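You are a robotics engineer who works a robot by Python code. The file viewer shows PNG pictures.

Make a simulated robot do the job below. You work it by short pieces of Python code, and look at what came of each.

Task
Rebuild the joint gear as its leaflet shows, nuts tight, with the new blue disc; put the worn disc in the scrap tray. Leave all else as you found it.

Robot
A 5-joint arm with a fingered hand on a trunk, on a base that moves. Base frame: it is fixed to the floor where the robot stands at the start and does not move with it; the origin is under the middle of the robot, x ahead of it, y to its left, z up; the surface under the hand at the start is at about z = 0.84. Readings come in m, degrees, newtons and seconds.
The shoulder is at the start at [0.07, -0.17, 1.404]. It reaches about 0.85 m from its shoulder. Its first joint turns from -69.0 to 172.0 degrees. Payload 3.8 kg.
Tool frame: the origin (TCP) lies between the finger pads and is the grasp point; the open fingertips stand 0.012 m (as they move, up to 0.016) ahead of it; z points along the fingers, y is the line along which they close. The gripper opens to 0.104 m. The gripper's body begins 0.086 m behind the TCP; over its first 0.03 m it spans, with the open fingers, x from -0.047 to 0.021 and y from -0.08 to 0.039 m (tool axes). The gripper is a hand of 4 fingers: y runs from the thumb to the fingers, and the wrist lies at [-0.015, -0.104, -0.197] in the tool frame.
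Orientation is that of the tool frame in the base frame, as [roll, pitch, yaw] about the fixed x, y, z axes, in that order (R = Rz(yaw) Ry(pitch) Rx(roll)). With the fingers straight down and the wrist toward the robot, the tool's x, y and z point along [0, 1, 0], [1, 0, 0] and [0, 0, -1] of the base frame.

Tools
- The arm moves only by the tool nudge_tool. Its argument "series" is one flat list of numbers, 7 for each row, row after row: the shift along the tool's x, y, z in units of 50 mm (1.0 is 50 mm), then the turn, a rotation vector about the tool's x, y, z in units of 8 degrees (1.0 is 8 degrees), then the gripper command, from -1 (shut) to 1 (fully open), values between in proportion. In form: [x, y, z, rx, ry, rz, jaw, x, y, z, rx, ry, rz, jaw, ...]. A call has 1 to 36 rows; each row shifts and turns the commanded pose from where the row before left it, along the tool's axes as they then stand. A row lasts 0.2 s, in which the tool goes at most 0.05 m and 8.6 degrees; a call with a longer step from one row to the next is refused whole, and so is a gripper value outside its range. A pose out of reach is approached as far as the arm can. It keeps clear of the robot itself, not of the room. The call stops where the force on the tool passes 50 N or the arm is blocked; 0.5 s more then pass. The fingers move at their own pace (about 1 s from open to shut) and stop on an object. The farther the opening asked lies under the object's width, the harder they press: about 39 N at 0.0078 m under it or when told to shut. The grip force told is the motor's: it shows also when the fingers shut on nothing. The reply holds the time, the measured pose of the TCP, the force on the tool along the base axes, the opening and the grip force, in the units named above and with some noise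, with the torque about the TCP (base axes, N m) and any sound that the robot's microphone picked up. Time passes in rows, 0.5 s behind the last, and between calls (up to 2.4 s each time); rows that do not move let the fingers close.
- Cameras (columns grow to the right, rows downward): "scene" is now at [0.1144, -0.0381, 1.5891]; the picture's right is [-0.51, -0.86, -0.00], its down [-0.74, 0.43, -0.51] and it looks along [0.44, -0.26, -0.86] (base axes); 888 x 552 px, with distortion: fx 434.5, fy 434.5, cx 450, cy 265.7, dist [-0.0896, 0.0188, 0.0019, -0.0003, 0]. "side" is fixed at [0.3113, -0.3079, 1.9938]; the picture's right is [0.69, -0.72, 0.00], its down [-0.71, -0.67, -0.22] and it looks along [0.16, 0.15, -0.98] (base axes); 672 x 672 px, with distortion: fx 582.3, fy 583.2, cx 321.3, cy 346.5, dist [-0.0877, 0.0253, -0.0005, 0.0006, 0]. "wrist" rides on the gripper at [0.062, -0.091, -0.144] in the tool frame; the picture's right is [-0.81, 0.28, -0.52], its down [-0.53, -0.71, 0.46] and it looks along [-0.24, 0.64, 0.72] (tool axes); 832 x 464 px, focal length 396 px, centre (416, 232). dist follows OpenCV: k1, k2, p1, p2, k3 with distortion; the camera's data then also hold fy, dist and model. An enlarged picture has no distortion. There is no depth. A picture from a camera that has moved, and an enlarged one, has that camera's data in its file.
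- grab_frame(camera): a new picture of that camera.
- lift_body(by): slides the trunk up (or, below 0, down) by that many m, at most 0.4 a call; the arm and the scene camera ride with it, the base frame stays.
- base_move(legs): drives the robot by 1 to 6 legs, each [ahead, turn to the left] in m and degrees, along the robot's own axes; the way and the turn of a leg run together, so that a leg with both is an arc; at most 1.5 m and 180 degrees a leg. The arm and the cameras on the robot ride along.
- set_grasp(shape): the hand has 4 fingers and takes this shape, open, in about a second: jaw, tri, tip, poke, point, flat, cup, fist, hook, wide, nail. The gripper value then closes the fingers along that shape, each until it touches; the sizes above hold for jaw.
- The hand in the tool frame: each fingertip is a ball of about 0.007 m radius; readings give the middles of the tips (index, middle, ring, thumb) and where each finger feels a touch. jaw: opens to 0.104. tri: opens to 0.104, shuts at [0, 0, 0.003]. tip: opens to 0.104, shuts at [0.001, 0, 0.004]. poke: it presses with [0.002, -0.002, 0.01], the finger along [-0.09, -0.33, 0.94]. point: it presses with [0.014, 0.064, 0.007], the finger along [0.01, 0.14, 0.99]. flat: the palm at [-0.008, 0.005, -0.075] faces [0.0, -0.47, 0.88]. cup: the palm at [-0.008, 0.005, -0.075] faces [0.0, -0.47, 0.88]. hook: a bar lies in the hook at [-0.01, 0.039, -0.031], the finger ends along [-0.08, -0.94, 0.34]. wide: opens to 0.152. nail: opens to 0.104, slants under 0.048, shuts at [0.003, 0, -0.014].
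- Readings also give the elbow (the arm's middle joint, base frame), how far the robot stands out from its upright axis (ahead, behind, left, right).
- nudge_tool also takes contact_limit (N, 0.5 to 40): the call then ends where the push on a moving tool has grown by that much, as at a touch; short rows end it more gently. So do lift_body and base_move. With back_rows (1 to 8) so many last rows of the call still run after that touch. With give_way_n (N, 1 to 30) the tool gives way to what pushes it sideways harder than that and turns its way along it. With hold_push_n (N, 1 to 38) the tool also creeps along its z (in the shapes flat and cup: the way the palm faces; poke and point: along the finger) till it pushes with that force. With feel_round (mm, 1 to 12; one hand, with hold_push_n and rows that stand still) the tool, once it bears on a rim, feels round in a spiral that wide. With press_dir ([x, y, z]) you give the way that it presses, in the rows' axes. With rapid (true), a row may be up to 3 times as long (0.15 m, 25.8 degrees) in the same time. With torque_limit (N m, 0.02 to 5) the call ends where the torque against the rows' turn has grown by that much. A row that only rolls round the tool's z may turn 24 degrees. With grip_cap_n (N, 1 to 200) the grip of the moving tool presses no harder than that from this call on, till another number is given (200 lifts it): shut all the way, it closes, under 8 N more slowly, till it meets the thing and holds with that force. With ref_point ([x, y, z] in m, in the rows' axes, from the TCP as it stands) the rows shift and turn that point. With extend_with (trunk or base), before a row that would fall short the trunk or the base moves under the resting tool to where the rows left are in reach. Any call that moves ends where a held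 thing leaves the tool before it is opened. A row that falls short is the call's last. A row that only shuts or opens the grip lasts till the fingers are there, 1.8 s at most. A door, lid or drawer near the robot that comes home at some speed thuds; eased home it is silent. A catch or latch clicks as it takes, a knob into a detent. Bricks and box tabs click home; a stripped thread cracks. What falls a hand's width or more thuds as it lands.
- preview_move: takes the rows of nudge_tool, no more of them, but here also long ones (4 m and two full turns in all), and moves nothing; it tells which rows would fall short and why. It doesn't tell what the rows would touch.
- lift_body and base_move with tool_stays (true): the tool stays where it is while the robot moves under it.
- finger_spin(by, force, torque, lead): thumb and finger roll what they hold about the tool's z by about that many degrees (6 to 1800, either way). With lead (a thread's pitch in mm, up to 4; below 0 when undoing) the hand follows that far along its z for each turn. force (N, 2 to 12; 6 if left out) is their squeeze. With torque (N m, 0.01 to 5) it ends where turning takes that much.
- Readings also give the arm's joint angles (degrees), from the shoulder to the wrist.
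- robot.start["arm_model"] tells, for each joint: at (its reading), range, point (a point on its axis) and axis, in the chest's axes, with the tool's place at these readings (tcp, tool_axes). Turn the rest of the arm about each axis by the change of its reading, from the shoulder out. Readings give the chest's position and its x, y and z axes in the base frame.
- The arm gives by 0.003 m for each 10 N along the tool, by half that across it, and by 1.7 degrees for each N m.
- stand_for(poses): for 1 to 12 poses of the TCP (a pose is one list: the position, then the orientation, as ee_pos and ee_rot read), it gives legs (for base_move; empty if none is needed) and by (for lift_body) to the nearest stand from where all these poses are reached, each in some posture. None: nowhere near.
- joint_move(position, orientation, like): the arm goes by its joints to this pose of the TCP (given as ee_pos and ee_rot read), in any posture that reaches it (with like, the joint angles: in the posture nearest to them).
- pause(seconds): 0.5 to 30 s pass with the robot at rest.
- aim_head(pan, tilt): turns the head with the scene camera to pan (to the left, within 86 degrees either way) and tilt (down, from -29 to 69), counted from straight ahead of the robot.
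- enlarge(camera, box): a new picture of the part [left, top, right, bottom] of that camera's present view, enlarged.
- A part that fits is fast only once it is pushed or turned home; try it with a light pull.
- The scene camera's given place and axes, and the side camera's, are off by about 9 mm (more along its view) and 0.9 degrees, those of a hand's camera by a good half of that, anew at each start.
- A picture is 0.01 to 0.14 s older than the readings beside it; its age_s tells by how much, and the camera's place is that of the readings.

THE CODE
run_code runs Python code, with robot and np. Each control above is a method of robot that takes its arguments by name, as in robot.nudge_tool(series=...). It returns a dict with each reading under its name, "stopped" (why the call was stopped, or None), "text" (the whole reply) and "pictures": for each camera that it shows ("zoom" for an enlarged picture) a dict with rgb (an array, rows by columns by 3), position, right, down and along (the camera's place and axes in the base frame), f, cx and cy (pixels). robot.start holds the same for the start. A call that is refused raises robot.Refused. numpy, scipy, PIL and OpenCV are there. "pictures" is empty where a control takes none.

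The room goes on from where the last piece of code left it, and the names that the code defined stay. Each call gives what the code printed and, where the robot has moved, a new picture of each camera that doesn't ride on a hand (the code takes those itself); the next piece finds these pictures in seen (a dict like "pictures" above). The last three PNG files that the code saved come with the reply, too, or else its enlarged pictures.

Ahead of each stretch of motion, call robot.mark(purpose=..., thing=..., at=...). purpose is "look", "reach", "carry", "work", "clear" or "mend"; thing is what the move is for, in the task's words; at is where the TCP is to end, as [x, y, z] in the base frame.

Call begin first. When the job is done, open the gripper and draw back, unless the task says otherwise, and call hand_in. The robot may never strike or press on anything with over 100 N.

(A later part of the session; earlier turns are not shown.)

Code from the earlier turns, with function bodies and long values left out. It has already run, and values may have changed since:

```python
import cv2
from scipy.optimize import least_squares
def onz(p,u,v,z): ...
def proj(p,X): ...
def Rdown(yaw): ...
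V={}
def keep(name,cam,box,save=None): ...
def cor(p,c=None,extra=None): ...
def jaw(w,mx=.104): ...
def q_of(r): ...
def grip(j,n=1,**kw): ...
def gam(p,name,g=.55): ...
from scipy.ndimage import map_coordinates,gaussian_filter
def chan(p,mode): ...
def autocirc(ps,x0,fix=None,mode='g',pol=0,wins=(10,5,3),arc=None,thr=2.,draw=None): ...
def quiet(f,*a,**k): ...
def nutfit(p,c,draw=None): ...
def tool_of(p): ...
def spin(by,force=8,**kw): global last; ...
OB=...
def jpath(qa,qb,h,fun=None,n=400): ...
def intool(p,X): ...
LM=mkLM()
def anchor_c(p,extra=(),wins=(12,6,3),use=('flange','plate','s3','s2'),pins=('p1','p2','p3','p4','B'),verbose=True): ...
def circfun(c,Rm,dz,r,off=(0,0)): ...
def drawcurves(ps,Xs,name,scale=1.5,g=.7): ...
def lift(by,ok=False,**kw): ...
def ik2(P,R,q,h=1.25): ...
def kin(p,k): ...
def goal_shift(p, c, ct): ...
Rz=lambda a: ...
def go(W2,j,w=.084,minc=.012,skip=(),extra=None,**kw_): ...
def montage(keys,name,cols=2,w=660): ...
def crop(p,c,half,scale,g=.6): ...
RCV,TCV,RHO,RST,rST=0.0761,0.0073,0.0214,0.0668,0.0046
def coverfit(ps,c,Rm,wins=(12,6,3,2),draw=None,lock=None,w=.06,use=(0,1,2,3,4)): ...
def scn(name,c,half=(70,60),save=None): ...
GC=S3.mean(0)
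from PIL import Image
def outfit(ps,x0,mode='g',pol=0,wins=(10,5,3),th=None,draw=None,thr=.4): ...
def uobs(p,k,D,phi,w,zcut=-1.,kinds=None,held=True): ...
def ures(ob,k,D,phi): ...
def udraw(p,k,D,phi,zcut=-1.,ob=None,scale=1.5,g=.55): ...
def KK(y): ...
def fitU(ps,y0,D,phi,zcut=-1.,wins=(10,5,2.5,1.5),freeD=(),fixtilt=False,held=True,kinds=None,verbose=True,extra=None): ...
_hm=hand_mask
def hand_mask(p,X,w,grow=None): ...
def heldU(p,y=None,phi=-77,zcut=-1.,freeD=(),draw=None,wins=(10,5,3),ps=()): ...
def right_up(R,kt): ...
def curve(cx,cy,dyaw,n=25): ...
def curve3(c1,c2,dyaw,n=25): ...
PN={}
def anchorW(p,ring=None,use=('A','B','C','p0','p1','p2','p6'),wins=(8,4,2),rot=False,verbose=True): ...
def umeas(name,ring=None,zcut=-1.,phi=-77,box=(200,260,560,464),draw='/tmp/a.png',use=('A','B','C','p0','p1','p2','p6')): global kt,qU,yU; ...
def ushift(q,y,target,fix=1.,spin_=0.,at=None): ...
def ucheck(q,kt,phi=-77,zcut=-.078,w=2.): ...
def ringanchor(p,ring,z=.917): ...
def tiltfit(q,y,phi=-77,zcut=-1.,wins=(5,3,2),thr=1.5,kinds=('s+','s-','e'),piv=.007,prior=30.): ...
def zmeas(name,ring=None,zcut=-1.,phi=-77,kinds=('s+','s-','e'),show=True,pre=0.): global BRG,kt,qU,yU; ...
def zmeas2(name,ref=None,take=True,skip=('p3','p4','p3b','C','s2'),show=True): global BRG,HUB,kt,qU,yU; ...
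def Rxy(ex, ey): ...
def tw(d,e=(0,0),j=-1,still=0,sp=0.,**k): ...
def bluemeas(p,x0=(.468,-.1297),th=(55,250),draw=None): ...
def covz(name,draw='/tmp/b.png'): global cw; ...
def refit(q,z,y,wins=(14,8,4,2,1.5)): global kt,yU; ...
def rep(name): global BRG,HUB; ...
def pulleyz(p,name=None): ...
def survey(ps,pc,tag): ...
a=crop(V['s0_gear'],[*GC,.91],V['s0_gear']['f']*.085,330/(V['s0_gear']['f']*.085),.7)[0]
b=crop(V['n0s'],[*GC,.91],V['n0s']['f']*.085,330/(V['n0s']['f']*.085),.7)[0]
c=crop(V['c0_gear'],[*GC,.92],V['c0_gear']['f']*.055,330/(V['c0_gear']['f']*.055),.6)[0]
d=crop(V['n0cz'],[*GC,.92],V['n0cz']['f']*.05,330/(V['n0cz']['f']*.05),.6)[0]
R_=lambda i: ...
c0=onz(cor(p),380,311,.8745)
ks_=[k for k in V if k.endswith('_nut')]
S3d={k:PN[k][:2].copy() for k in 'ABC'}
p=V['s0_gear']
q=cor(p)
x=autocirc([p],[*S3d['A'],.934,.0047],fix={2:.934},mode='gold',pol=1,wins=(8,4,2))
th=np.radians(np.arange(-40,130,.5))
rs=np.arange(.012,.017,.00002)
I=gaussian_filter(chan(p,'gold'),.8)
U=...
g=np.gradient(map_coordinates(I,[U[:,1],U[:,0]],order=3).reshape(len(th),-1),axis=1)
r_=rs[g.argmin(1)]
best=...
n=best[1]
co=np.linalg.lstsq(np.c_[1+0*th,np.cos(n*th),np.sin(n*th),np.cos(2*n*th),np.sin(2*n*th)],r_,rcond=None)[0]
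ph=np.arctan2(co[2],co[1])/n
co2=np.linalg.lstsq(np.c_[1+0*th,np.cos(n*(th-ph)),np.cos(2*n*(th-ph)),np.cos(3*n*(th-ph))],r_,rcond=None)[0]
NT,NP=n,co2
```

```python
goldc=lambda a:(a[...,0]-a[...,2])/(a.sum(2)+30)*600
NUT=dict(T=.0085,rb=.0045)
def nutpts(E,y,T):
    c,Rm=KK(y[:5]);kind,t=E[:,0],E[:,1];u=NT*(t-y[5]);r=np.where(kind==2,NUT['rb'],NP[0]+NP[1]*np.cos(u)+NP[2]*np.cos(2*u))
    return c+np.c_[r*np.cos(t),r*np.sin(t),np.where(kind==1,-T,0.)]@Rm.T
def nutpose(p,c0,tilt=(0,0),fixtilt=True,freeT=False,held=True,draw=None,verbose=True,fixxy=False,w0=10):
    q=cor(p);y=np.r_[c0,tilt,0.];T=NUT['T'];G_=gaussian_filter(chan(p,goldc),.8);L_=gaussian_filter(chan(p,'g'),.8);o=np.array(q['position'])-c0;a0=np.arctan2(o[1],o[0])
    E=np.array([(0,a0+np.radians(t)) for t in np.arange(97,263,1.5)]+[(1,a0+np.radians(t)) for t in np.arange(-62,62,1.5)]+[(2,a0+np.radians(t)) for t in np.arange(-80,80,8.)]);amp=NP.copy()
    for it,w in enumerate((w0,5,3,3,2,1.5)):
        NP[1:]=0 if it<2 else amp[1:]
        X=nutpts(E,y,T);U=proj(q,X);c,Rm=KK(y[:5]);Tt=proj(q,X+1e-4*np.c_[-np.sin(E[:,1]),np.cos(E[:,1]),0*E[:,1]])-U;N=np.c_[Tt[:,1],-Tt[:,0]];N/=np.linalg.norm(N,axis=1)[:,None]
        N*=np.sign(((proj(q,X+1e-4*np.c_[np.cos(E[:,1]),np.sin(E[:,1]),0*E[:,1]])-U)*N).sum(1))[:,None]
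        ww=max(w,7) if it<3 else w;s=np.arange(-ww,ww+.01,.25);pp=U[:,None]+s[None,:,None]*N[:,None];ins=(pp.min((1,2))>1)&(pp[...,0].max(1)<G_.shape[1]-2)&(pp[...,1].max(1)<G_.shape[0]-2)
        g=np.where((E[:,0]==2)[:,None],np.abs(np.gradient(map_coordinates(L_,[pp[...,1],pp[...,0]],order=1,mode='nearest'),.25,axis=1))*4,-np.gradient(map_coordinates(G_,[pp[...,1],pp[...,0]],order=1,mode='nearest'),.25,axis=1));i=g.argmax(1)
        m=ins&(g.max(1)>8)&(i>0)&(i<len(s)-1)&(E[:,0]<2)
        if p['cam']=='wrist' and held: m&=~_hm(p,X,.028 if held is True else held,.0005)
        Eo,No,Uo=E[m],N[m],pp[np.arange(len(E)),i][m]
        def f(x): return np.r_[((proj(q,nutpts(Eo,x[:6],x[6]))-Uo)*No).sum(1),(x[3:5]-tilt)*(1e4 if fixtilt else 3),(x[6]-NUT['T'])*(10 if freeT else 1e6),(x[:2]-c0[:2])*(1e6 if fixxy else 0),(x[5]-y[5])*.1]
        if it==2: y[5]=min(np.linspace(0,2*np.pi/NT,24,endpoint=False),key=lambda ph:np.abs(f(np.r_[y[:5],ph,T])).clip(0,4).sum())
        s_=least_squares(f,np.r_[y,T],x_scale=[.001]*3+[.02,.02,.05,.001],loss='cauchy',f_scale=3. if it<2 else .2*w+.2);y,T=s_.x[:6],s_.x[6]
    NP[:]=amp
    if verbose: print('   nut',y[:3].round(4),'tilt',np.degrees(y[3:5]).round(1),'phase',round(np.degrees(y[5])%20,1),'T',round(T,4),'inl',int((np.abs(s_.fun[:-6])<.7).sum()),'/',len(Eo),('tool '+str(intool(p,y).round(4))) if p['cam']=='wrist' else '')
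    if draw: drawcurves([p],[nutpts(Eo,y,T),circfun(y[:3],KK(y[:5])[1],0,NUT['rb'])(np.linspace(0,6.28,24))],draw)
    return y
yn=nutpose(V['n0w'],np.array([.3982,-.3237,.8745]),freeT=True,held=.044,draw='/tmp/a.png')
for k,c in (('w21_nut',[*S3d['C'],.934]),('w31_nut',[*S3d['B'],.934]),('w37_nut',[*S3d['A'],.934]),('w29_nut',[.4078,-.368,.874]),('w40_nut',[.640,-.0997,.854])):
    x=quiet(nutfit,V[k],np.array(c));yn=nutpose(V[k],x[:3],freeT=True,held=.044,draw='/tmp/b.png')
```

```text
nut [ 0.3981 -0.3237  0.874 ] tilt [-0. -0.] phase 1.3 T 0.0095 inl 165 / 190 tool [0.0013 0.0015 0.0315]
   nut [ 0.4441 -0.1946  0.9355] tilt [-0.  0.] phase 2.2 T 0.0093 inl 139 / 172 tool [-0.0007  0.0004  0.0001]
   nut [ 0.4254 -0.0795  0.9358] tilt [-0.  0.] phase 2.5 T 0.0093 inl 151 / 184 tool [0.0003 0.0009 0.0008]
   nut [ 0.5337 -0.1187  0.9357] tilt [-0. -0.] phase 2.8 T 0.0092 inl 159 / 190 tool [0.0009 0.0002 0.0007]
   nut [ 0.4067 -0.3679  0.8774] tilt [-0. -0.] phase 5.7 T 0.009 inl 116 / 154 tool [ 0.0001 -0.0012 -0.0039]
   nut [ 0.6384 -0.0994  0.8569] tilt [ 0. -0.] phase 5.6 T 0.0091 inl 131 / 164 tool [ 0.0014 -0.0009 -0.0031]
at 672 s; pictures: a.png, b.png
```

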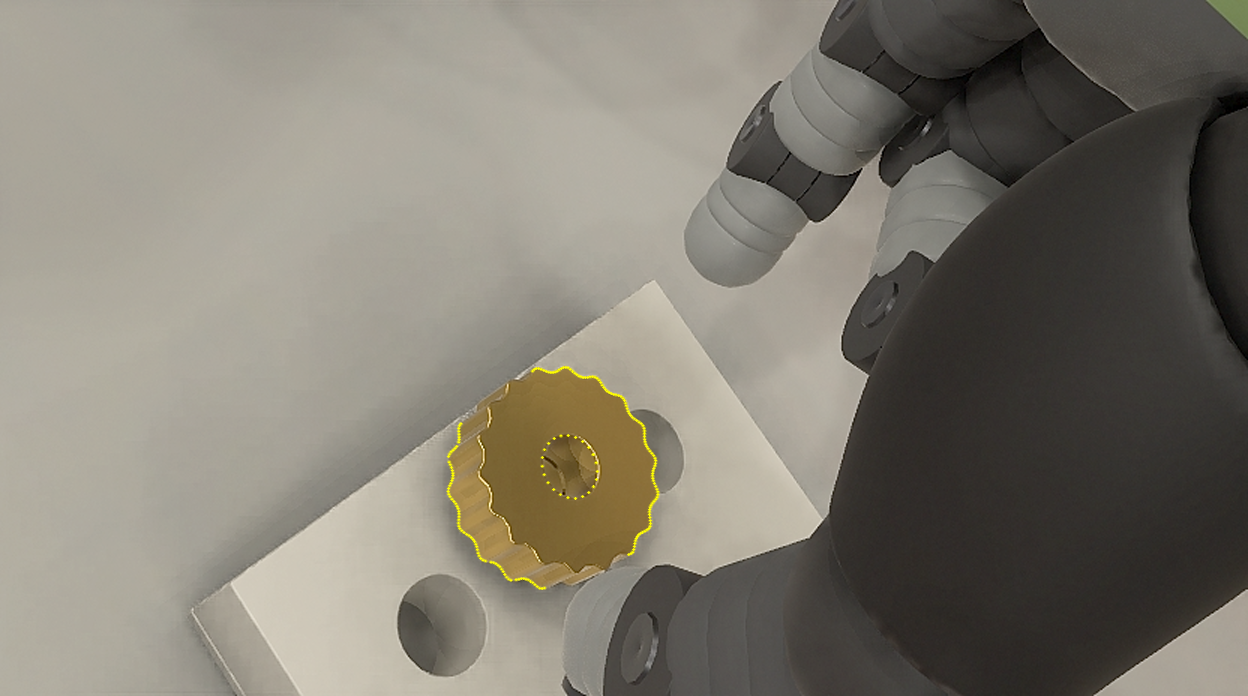

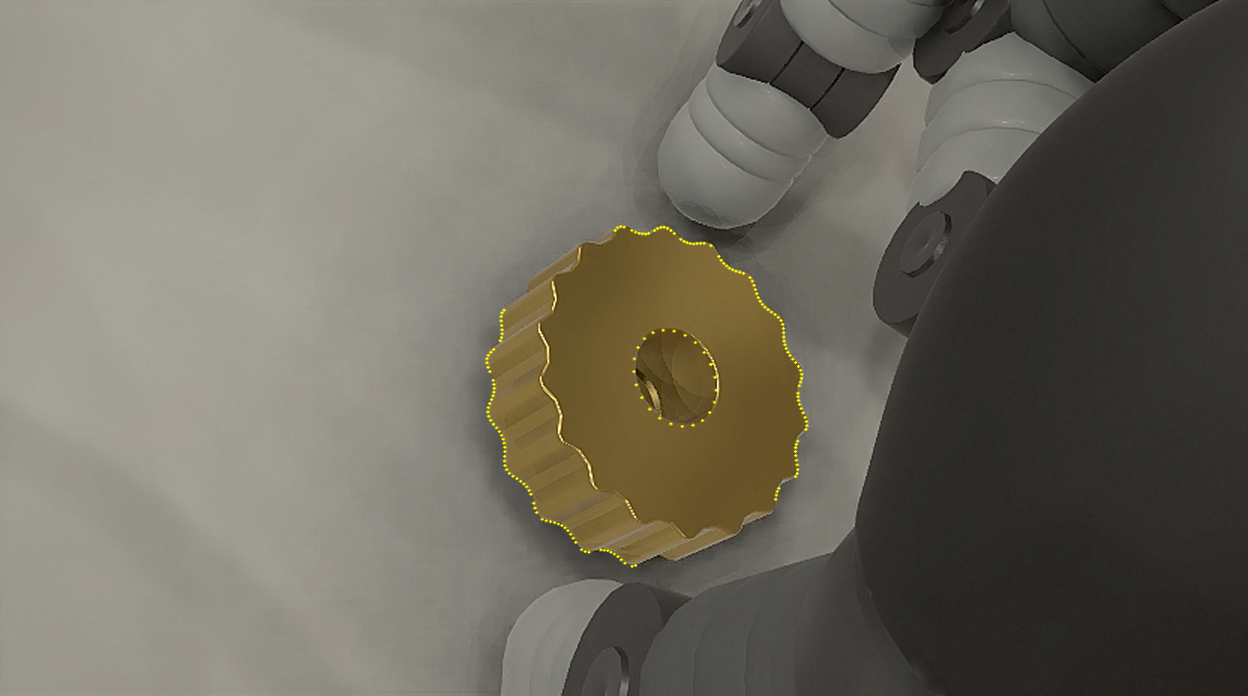

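```python
NUT['T']=.0092;CTN=np.array([-.0001,-.0008,-.0010])
yn=nutpose(V['n0w'],np.array([.3981,-.3237,.874]),held=.044);d=goal_shift(V['n0w'],yn[:3],CTN);print(d*1000)
dz=tw(d[:2],j=jaw(.042))
lift(d[2]-dz)
def nutm(name,ct=None,held=.04,tilt=False,box=(340,245,520,385),draw='/tmp/a.png'):
    p=keep(name,'wrist',box);P,R=tool_of(p);c0=P+R@(CTN if ct is None else np.array(ct));y=nutpose(p,c0,held=held,w0=24,verbose=False);y=nutpose(p,y[:3],held=held,draw=draw,fixtilt=not tilt);return p,y
p,yn=nutm('n1w');print(goal_shift(p,yn[:3],CTN)*1000)
```

```text
nut [ 0.3977 -0.3237  0.8746] tilt [-0. -0.] phase 1.3 T 0.0092 inl 163 / 191 tool [0.0016 0.0011 0.031 ]
[  0.4927   2.6239 -31.9697]
   dz mm 0.54
clock: 672.5 | ee_pos: [0.4011, -0.3203, 0.9087] | ee_rot: [179.8, 0.0, 129.9] | wrist_force: [0.0, 0.5, -0.2] | moment: [-0.03, -0.01, -0.01] | finger_gap: 0.0411 | grasp_force: 0.0 | fingertips: [[-0.0004, 0.0282, 0.0046], [-0.0093, -0.0043, -0.0472], [-0.0251, -0.0065, -0.0562], [0.0001, -0.0295, 0.0034]] | joint angles: [-56.6, 61.3, 0.0, 86.1, 0.0, 10.7, 53.2] | joints allow a turn about the tool's z of: [0.0, 0.0] | chest position: [0.0004, -0.0019, 1.4685]
clock: 673.6 | ee_pos: [0.4004, -0.3206, 0.8771] | ee_rot: [179.8, 0.2, 129.6] | wrist_force: [-0.3, -0.1, -0.5] | moment: [0.02, -0.01, 0.0] | finger_gap: 0.0411 | grasp_force: 0.0 | fingertips: [[-0.0004, 0.0282, 0.0046], [-0.0093, -0.0043, -0.0472], [-0.0251, -0.0065, -0.0562], [0.0001, -0.0295, 0.0034]] | joint angles: [-56.3, 60.9, 0.0, 85.8, 0.0, 10.7, 52.9] | chest position: [-0.0007, 0.0, 1.4367]
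   nut [ 0.3994 -0.3224  0.8764] tilt [-0. -0.] phase 1.3 T 0.0092 inl 125 / 147 tool [ 0.0007 -0.0017 -0.001 ]
[-1.1942  0.0871 -0.0562]
at 674 s; pictures: scene, side, a.png
```

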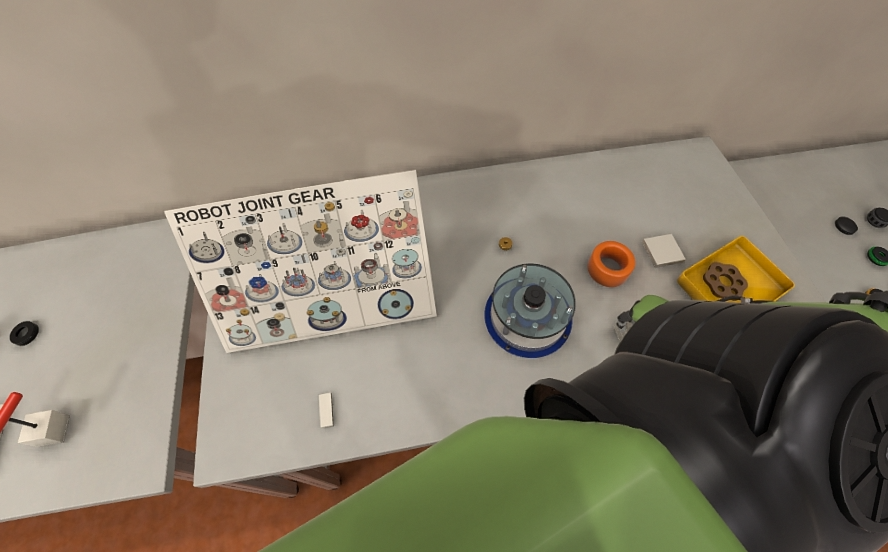

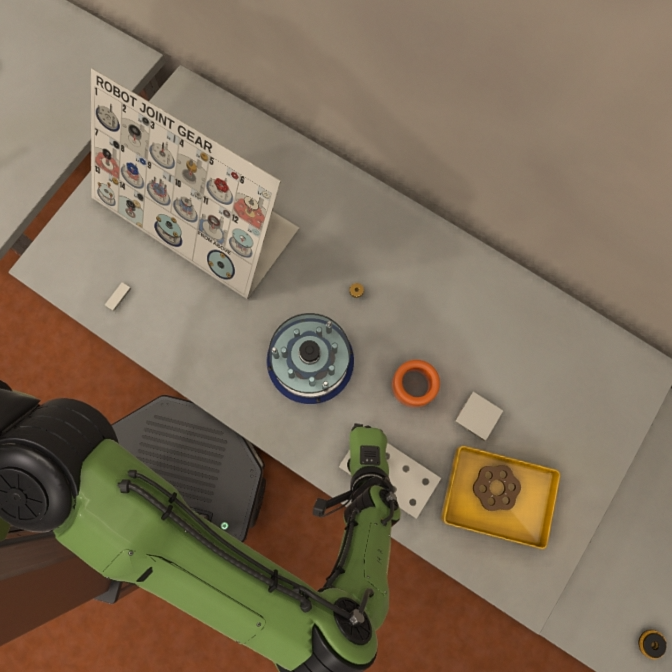

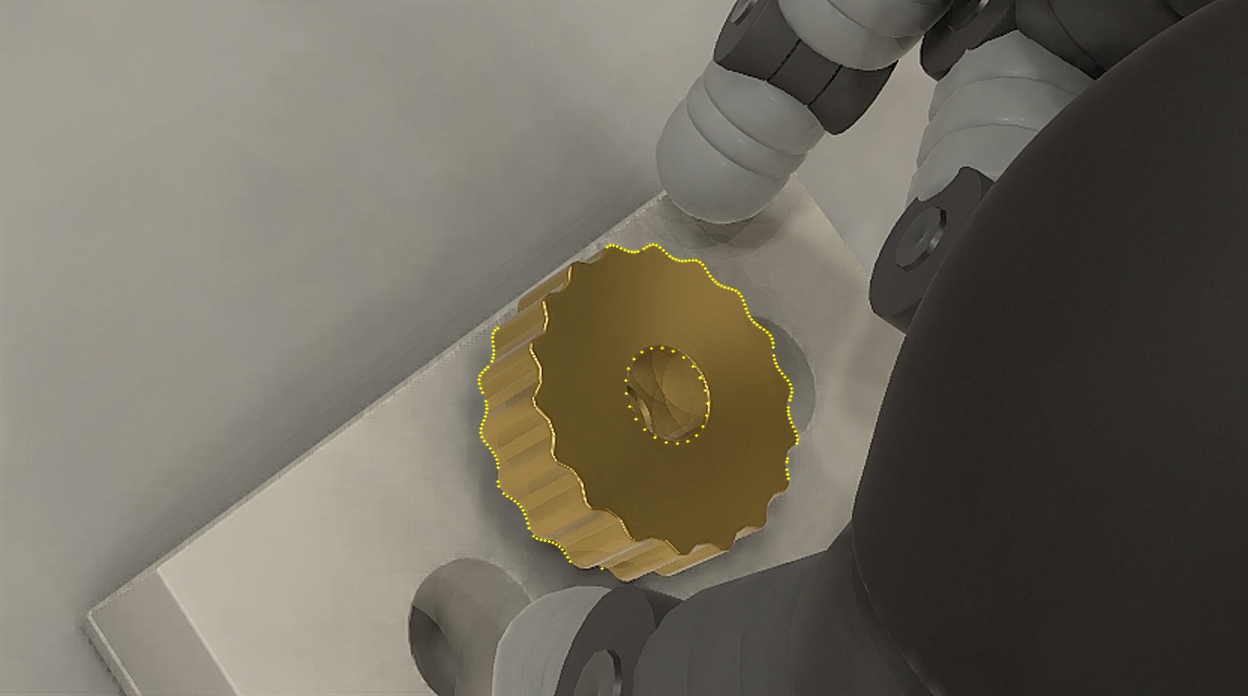

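```python
grip(-1,1,grip_cap_n=6)
OB.pop('nutB',None)
robot.mark(purpose='carry',thing='thumb nut',at=[*map(float,S3d['B']),.942])
lift(1.470-last['chest position'][2])
p,yn=nutm('n2w',held=True,tilt=True);print(kin(p,KK(yn[:5]))[1][:,2])
```

```text
clock: 674.9 | ee_pos: [0.4006, -0.3209, 0.8767] | ee_rot: [179.8, 0.2, 129.6] | wrist_force: [-0.1, 0.2, -0.1] | mean force: [-0.09, -0.06, 0.18] | moment: [0.01, -0.01, 0.01] | finger_gap: 0.0233 | grasp_force: 6.5 | fingertips: [[-0.0002, 0.0173, 0.004], [-0.0085, -0.0046, -0.0507], [-0.0248, -0.007, -0.059], [0.0006, -0.021, 0.0025]] | touch: [[-0.0004, 0.0134, 0.0032], -, -, [-0.0017, -0.016, 0.0028]] | joint angles: [-56.3, 60.9, 0.0, 85.8, 0.0, 10.7, 52.8] | joints allow a turn about the tool's z of: [0.0, 0.0] | chest position: [-0.0002, -0.0003, 1.4367]
clock: 676.0 | ee_pos: [0.4008, -0.3234, 0.9099] | ee_rot: [179.9, 0.0, 130.0] | wrist_force: [0.8, -0.8, -1.0] | moment: [0.0, -0.01, 0.0] | finger_gap: 0.023 | grasp_force: 5.6 | fingertips: [[-0.0002, 0.0173, 0.004], [-0.0086, -0.003, -0.0581], [-0.0254, -0.0046, -0.0661], [0.0006, -0.021, 0.0025]] | touch: [[0.0004, 0.0129, 0.0034], -, -, [-0.001, -0.0157, 0.0031]] | joint angles: [-56.6, 61.4, 0.0, 85.9, 0.0, 10.8, 53.3] | chest position: [-0.0002, 0.0003, 1.4684]
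   nut [ 0.3991 -0.3228  0.9088] tilt [-0.3 -0.1] phase 3.2 T 0.0092 inl 113 / 122 tool [-0.0002 -0.0015 -0.0001]
[ 0.0015 -0.0049 -1.    ]
at 676 s; pictures: scene, side, a.png
```

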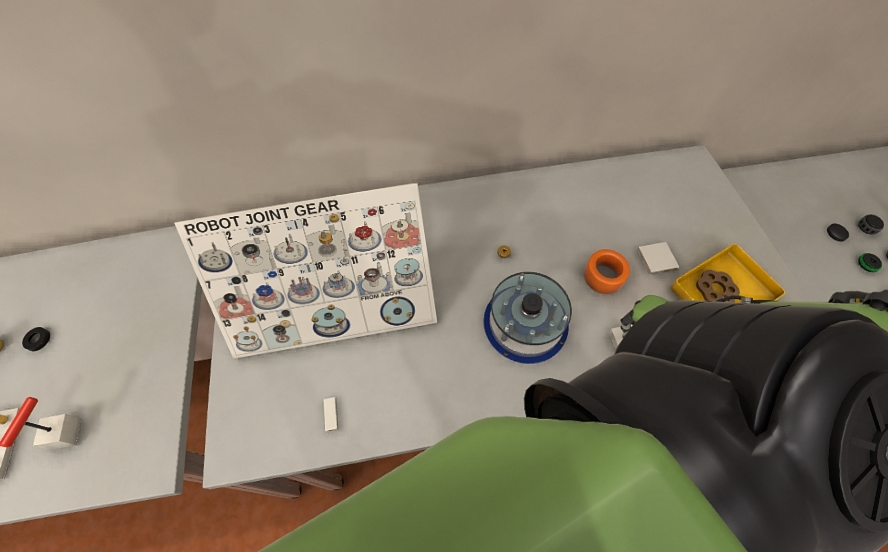

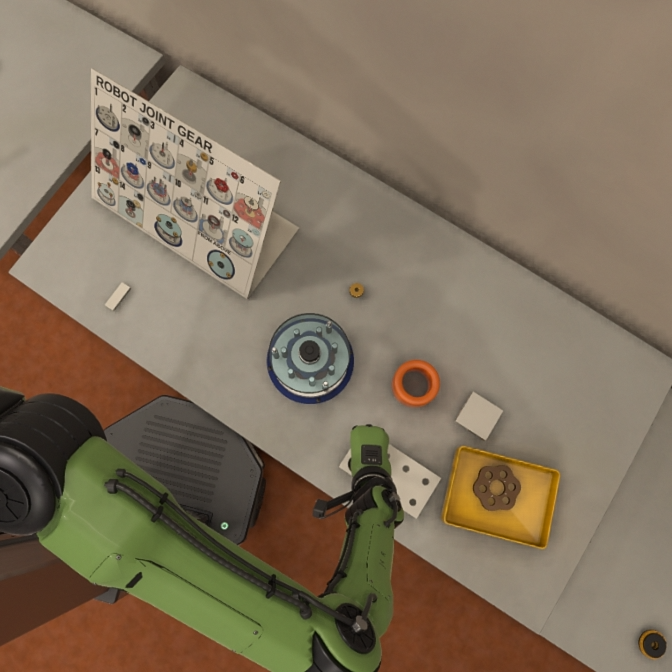

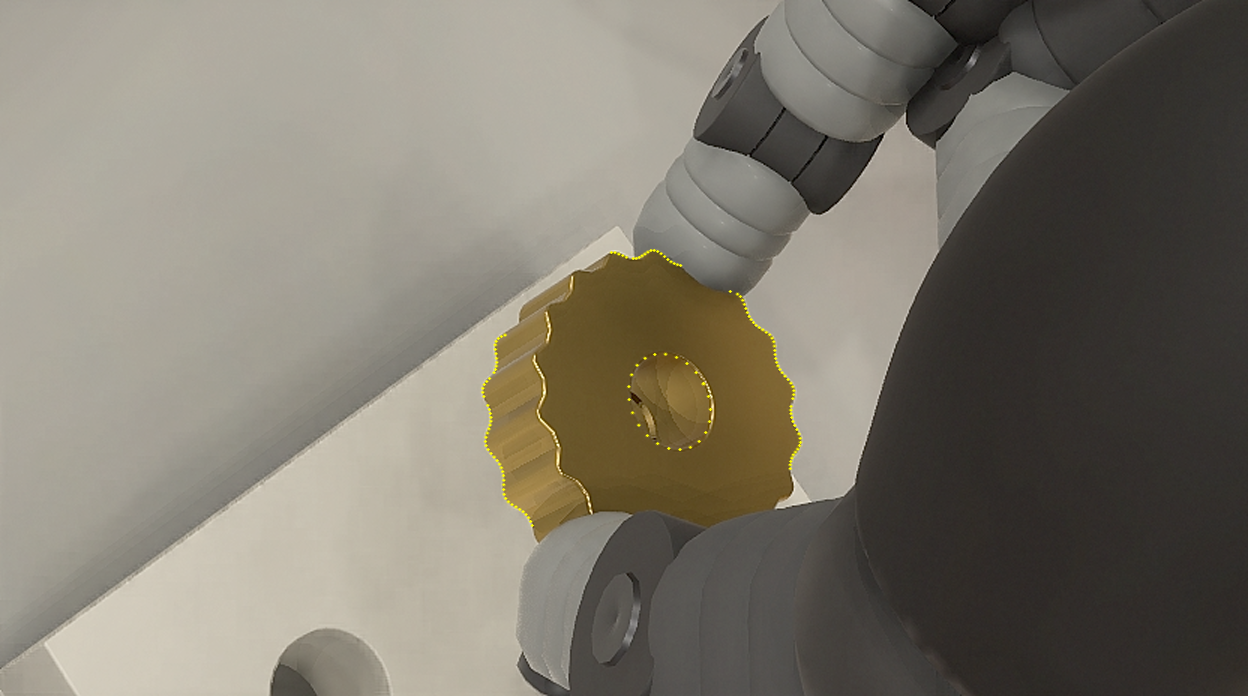

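```python
ctn=intool(p,yn)
def nut_to(stud,yaw,seed,ctn):
    R=Rdown(yaw);P=np.r_[S3d[stud],.9275+.0158]-R@ctn;qg,hg,e=ik2(P,R,np.array(seed,float),1.33);assert e<.3;return P,qg,hg
exn=np.array([[0,0,.005,.016],[0,0,.012,.008]])
Pg,qg,hg=nut_to('B',135,[-53,96,136.6,-37.8,83.8],ctn);print(Pg,qg,hg)
W=jpath(q_of(last),qg,last['chest position'][2]);go(W,-1,w=.028,extra=exn)
lift(.968-last['ee_pos'][2])
p,yn=nutm('n3w',ct=ctn,held=True,tilt=True,box=(320,245,520,400))
gam(p,'/tmp/b.png',.7)
```

```text
[ 0.4272 -0.0783  0.9432] [-52.858   96.8554 136.3358 -37.3153  84.892 ] 1.3258974891295097
   path 9 {'gear': 0.031, 'nutC': 0.027, 'rack': 0.027, 'studC': 0.031} end [ 0.4272 -0.0783  1.0857]
clock: 678.2 | ee_pos: [0.4287, -0.0772, 1.0872] | ee_rot: [180.0, -0.2, 134.8] | wrist_force: [-0.3, -0.1, 0.0] | moment: [-0.02, 0.0, -0.01] | finger_gap: 0.0231 | grasp_force: 6.2 | fingertips: [[-0.0002, 0.0173, 0.004], [-0.0086, -0.0018, -0.059], [-0.0251, -0.0033, -0.0655], [0.0006, -0.021, 0.0025]] | touch: [[-0.0003, 0.0135, 0.0037], -, -, [-0.0007, -0.0157, 0.0031]] | joint angles: [-52.7, 96.9, 0.0, 136.2, 0.0, -37.1, 85.2] | joints allow a turn about the tool's z of: [0.0, 0.0] | chest position: [0.0001, 0.0008, 1.4692]
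clock: 680.1 | ee_pos: [0.4284, -0.0787, 0.967] | ee_rot: [179.8, -0.4, 134.9] | wrist_force: [-0.4, -0.1, -1.3] | moment: [0.03, -0.01, -0.01] | finger_gap: 0.0231 | grasp_force: 5.9 | fingertips: [[-0.0002, 0.0173, 0.004], [-0.0086, -0.0018, -0.059], [-0.0251, -0.0033, -0.0655], [0.0006, -0.021, 0.0025]] | touch: [[0.0003, 0.0139, 0.004], -, -, [-0.0014, -0.0158, 0.0028]] | joint angles: [-52.7, 96.6, 0.0, 136.0, 0.0, -36.7, 84.9] | chest position: [-0.0008, -0.0008, 1.3512]
   nut [ 0.4269 -0.0801  0.9662] tilt [-0.4 -0.6] phase 7.9 T 0.0092 inl 114 / 129 tool [-0.0003 -0.0012  0.0003]
at 680 s; pictures: scene, side, a.png, b.png
```

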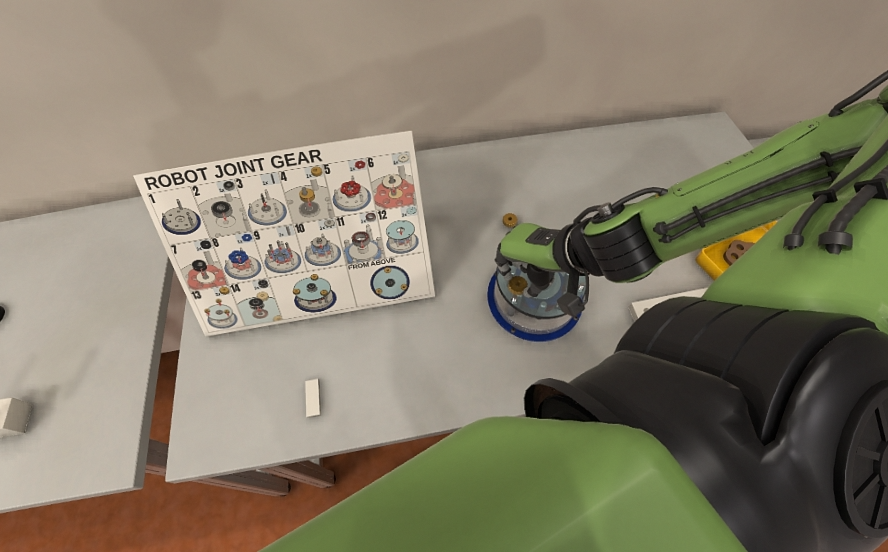

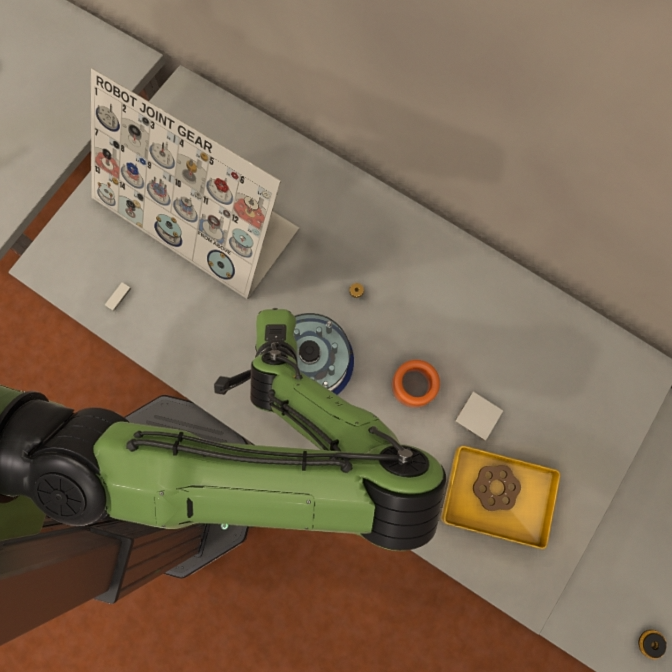

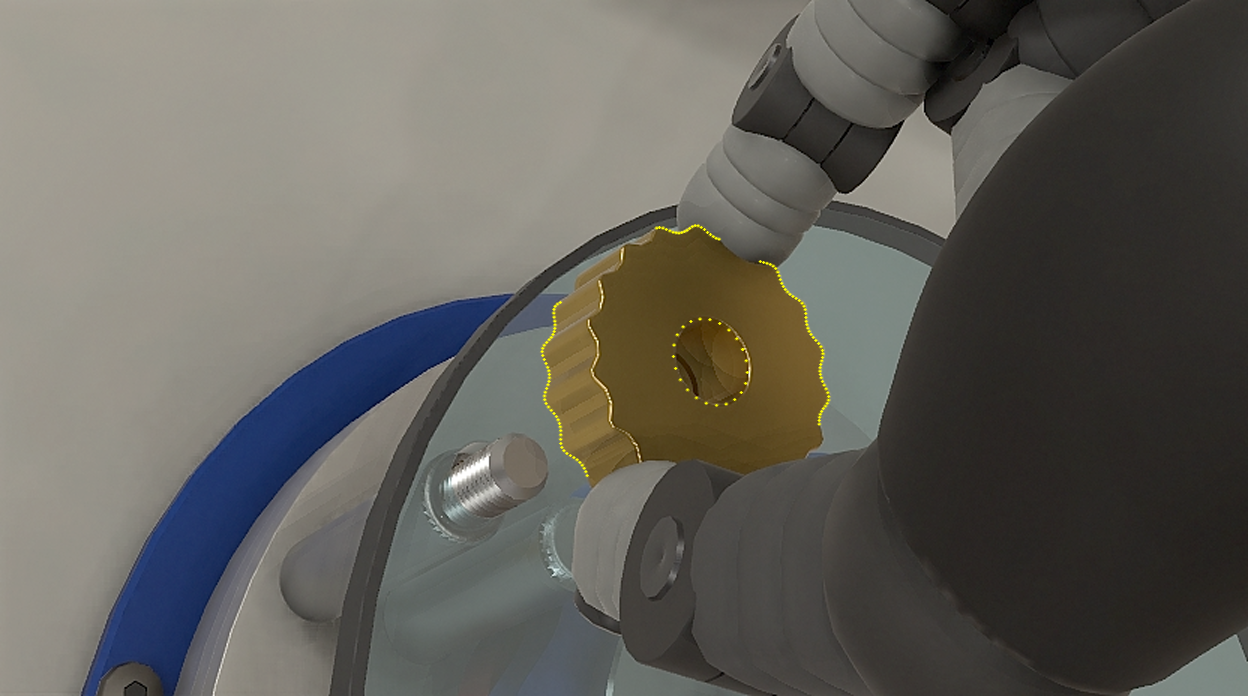

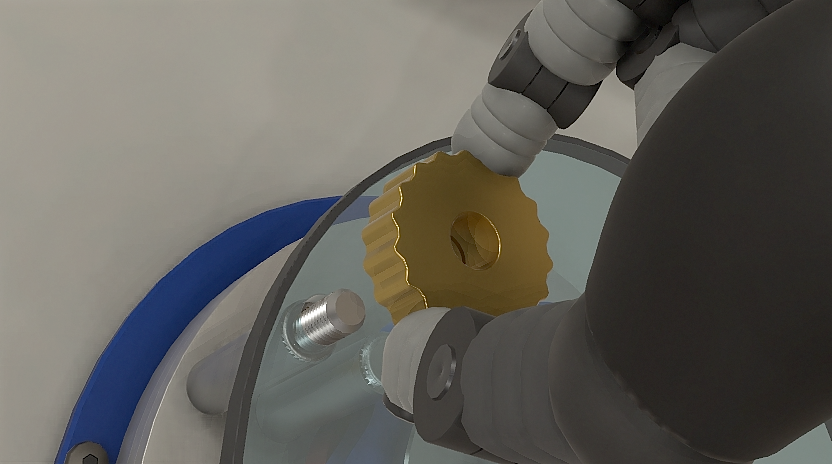

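```python
def studfit(p,k,draw=None):
    o=np.array(cor(p)['position'])[:2]-S3d[k];a0=np.degrees(np.arctan2(o[1],o[0]))
    x=quiet(autocirc,[p],[*S3d[k],.9266,.0039],fix={2:.9266,3:.0039},mode='red',pol=-1,wins=(18,10,5,2),arc=(a0+100,a0+260),thr=1.)
    x2=quiet(autocirc,[p],[*x[:2],.9275,.003],fix={2:.9275,3:.003},wins=(3,2),thr=.5)
    if draw: drawcurves([p],[circfun(x[:3],np.eye(3),0,.0039)(np.linspace(0,6.28,24)),circfun(x2[:3],np.eye(3),0,.003)(np.linspace(0,6.28,16))],draw)
    print('   stud',x[:2].round(4),x2[:2].round(4));return (x[:2]+x2[:2])/2
def nut_off(p,yn,k,name):
    s=studfit(p,k,'/tmp/a.png');c,Rm=KK(yn[:5]);b=c-Rm[:,2]*.0158;print('   wrist: stud - nut bottom mm',((s-b[:2])*1000).round(2),'stud - nut top',((s-c[:2])*1000).round(2),'nut z',c[2].round(4))
    pc=scn(name,[*S3d[k],.945],(26,20));s2=studfit(pc,k,'/tmp/b.png');y2=nutpose(pc,c+np.r_[s2-s,0],draw='/tmp/c.png',verbose=False);o=np.array(cor(pc)['position']);c2=o+(y2[:3]-o)*(c[2]-o[2])/(y2[2]-o[2]);print('   scene: stud - nut top',((s2-c2[:2])*1000).round(2),'scene z',y2[2].round(4));return s-c[:2],s2-c2[:2]
d1,d2=nut_off(p,yn,'B','n3c')
```

```text
stud [ 0.4252 -0.0799] [ 0.4257 -0.0799]
   wrist: stud - nut bottom mm [-1.56  0.02] stud - nut top [-1.47  0.19] nut z 0.9662
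   stud [ 0.4264 -0.0802] [ 0.4268 -0.0803]
   scene: stud - nut top [-1.47  0.08] scene z 0.9697
at 680 s; pictures: a.png, b.png, c.png
```

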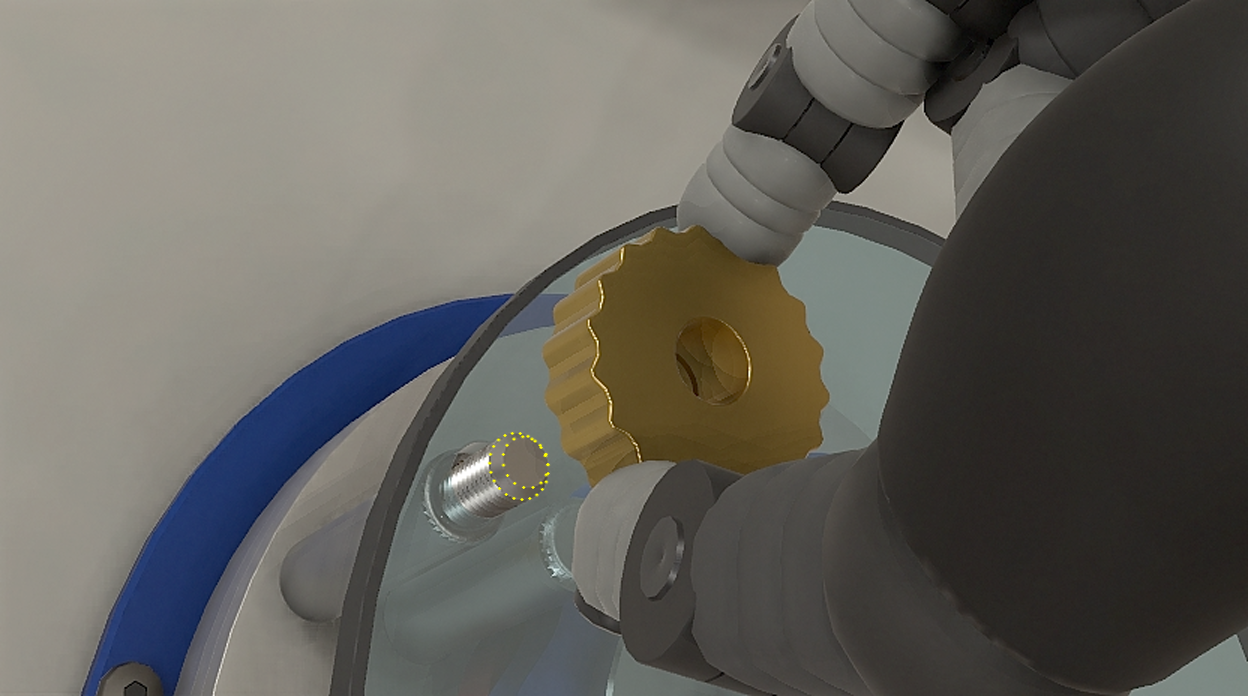

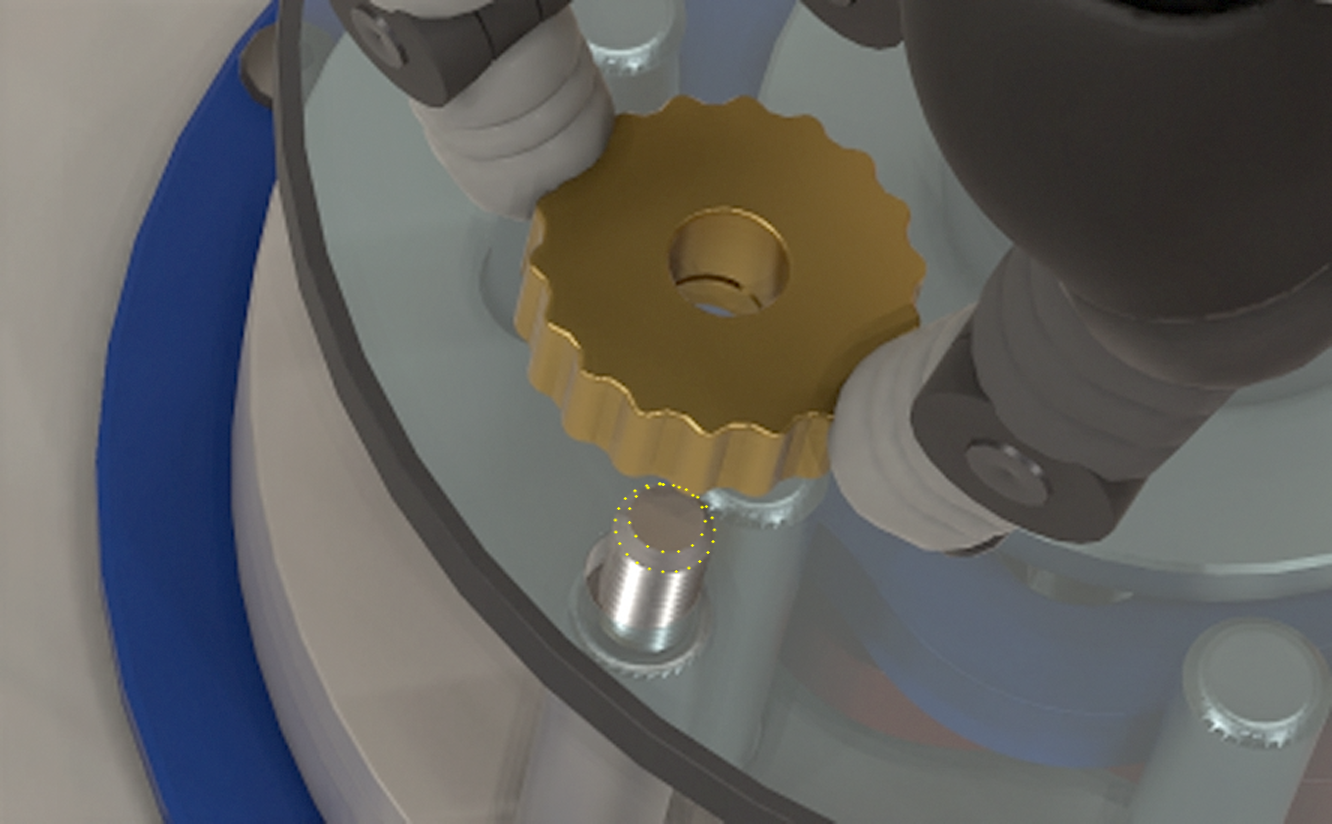

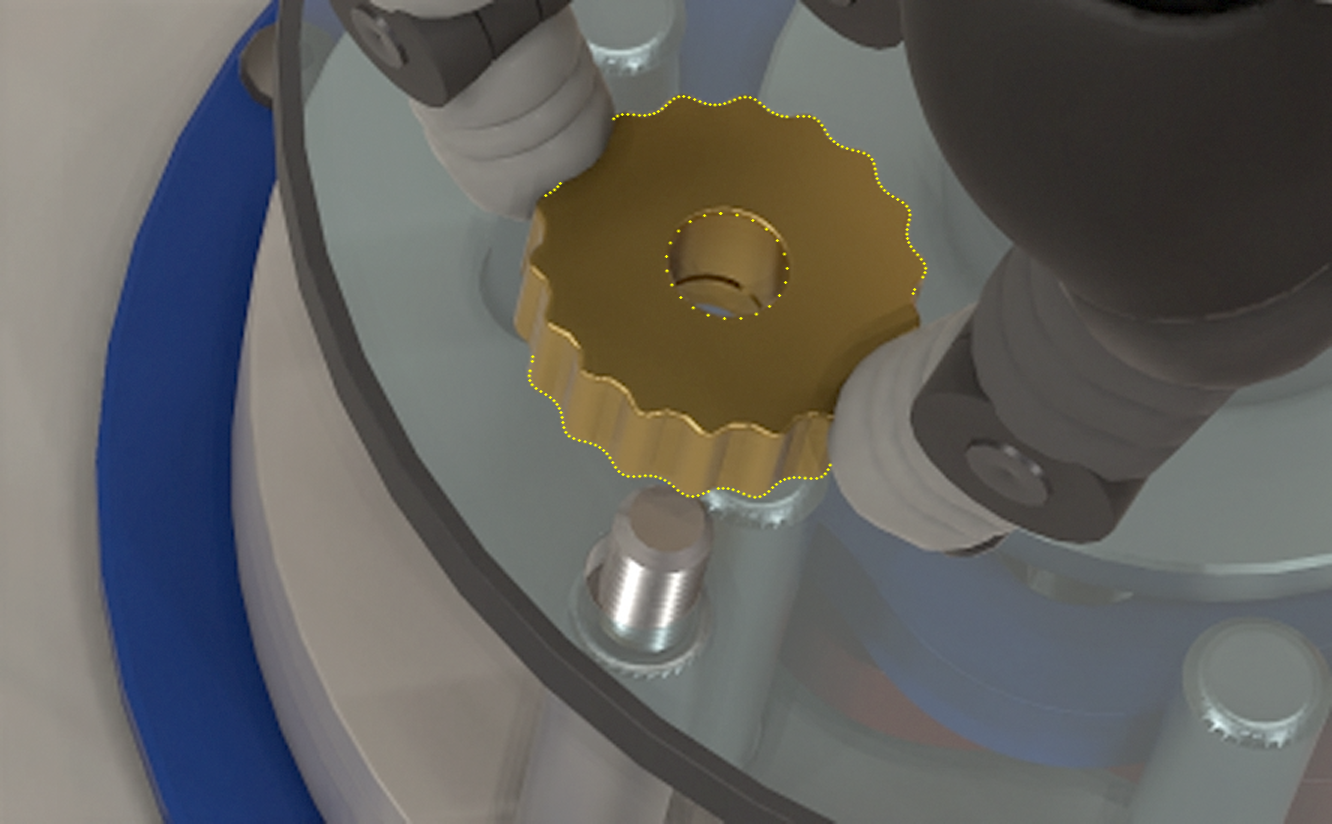

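```python
tw((-.0015,.0001))
p,yn=nutm('n4w',ct=ctn,held=True,tilt=True,box=(320,245,520,400));d1,d2=nut_off(p,yn,'B','n4c')
```

```text
dz mm 0.01
clock: 680.8 | ee_pos: [0.4263, -0.078, 0.967] | ee_rot: [179.8, -0.3, 134.9] | wrist_force: [0.3, 0.2, -0.3] | moment: [0.0, 0.01, -0.02] | finger_gap: 0.0231 | grasp_force: 6.5 | fingertips: [[-0.0002, 0.0173, 0.004], [-0.0086, -0.0018, -0.059], [-0.0251, -0.0033, -0.0655], [0.0006, -0.021, 0.0025]] | touch: [[0.0, 0.0131, 0.0041], -, -, [-0.0005, -0.0158, 0.003]] | joint angles: [-52.8, 96.6, 0.0, 136.6, 0.0, -37.5, 84.9] | joints allow a turn about the tool's z of: [0.0, 0.0] | chest position: [0.0005, -0.0005, 1.3502]
   nut [ 0.4265 -0.0798  0.9665] tilt [-0.  -0.6] phase 7.9 T 0.0092 inl 109 / 127 tool [-0.0003 -0.0013  0.0001]
   stud [ 0.4273 -0.0796] [ 0.4277 -0.0795]
   wrist: stud - nut bottom mm [0.93 0.01] stud - nut top [0.94 0.19] nut z 0.9665
   stud [ 0.427  -0.0798] [ 0.4271 -0.0799]
   scene: stud - nut top [ 0.84 -0.3 ] scene z 0.968
at 681 s; pictures: scene, side, a.png, b.png, c.png
```

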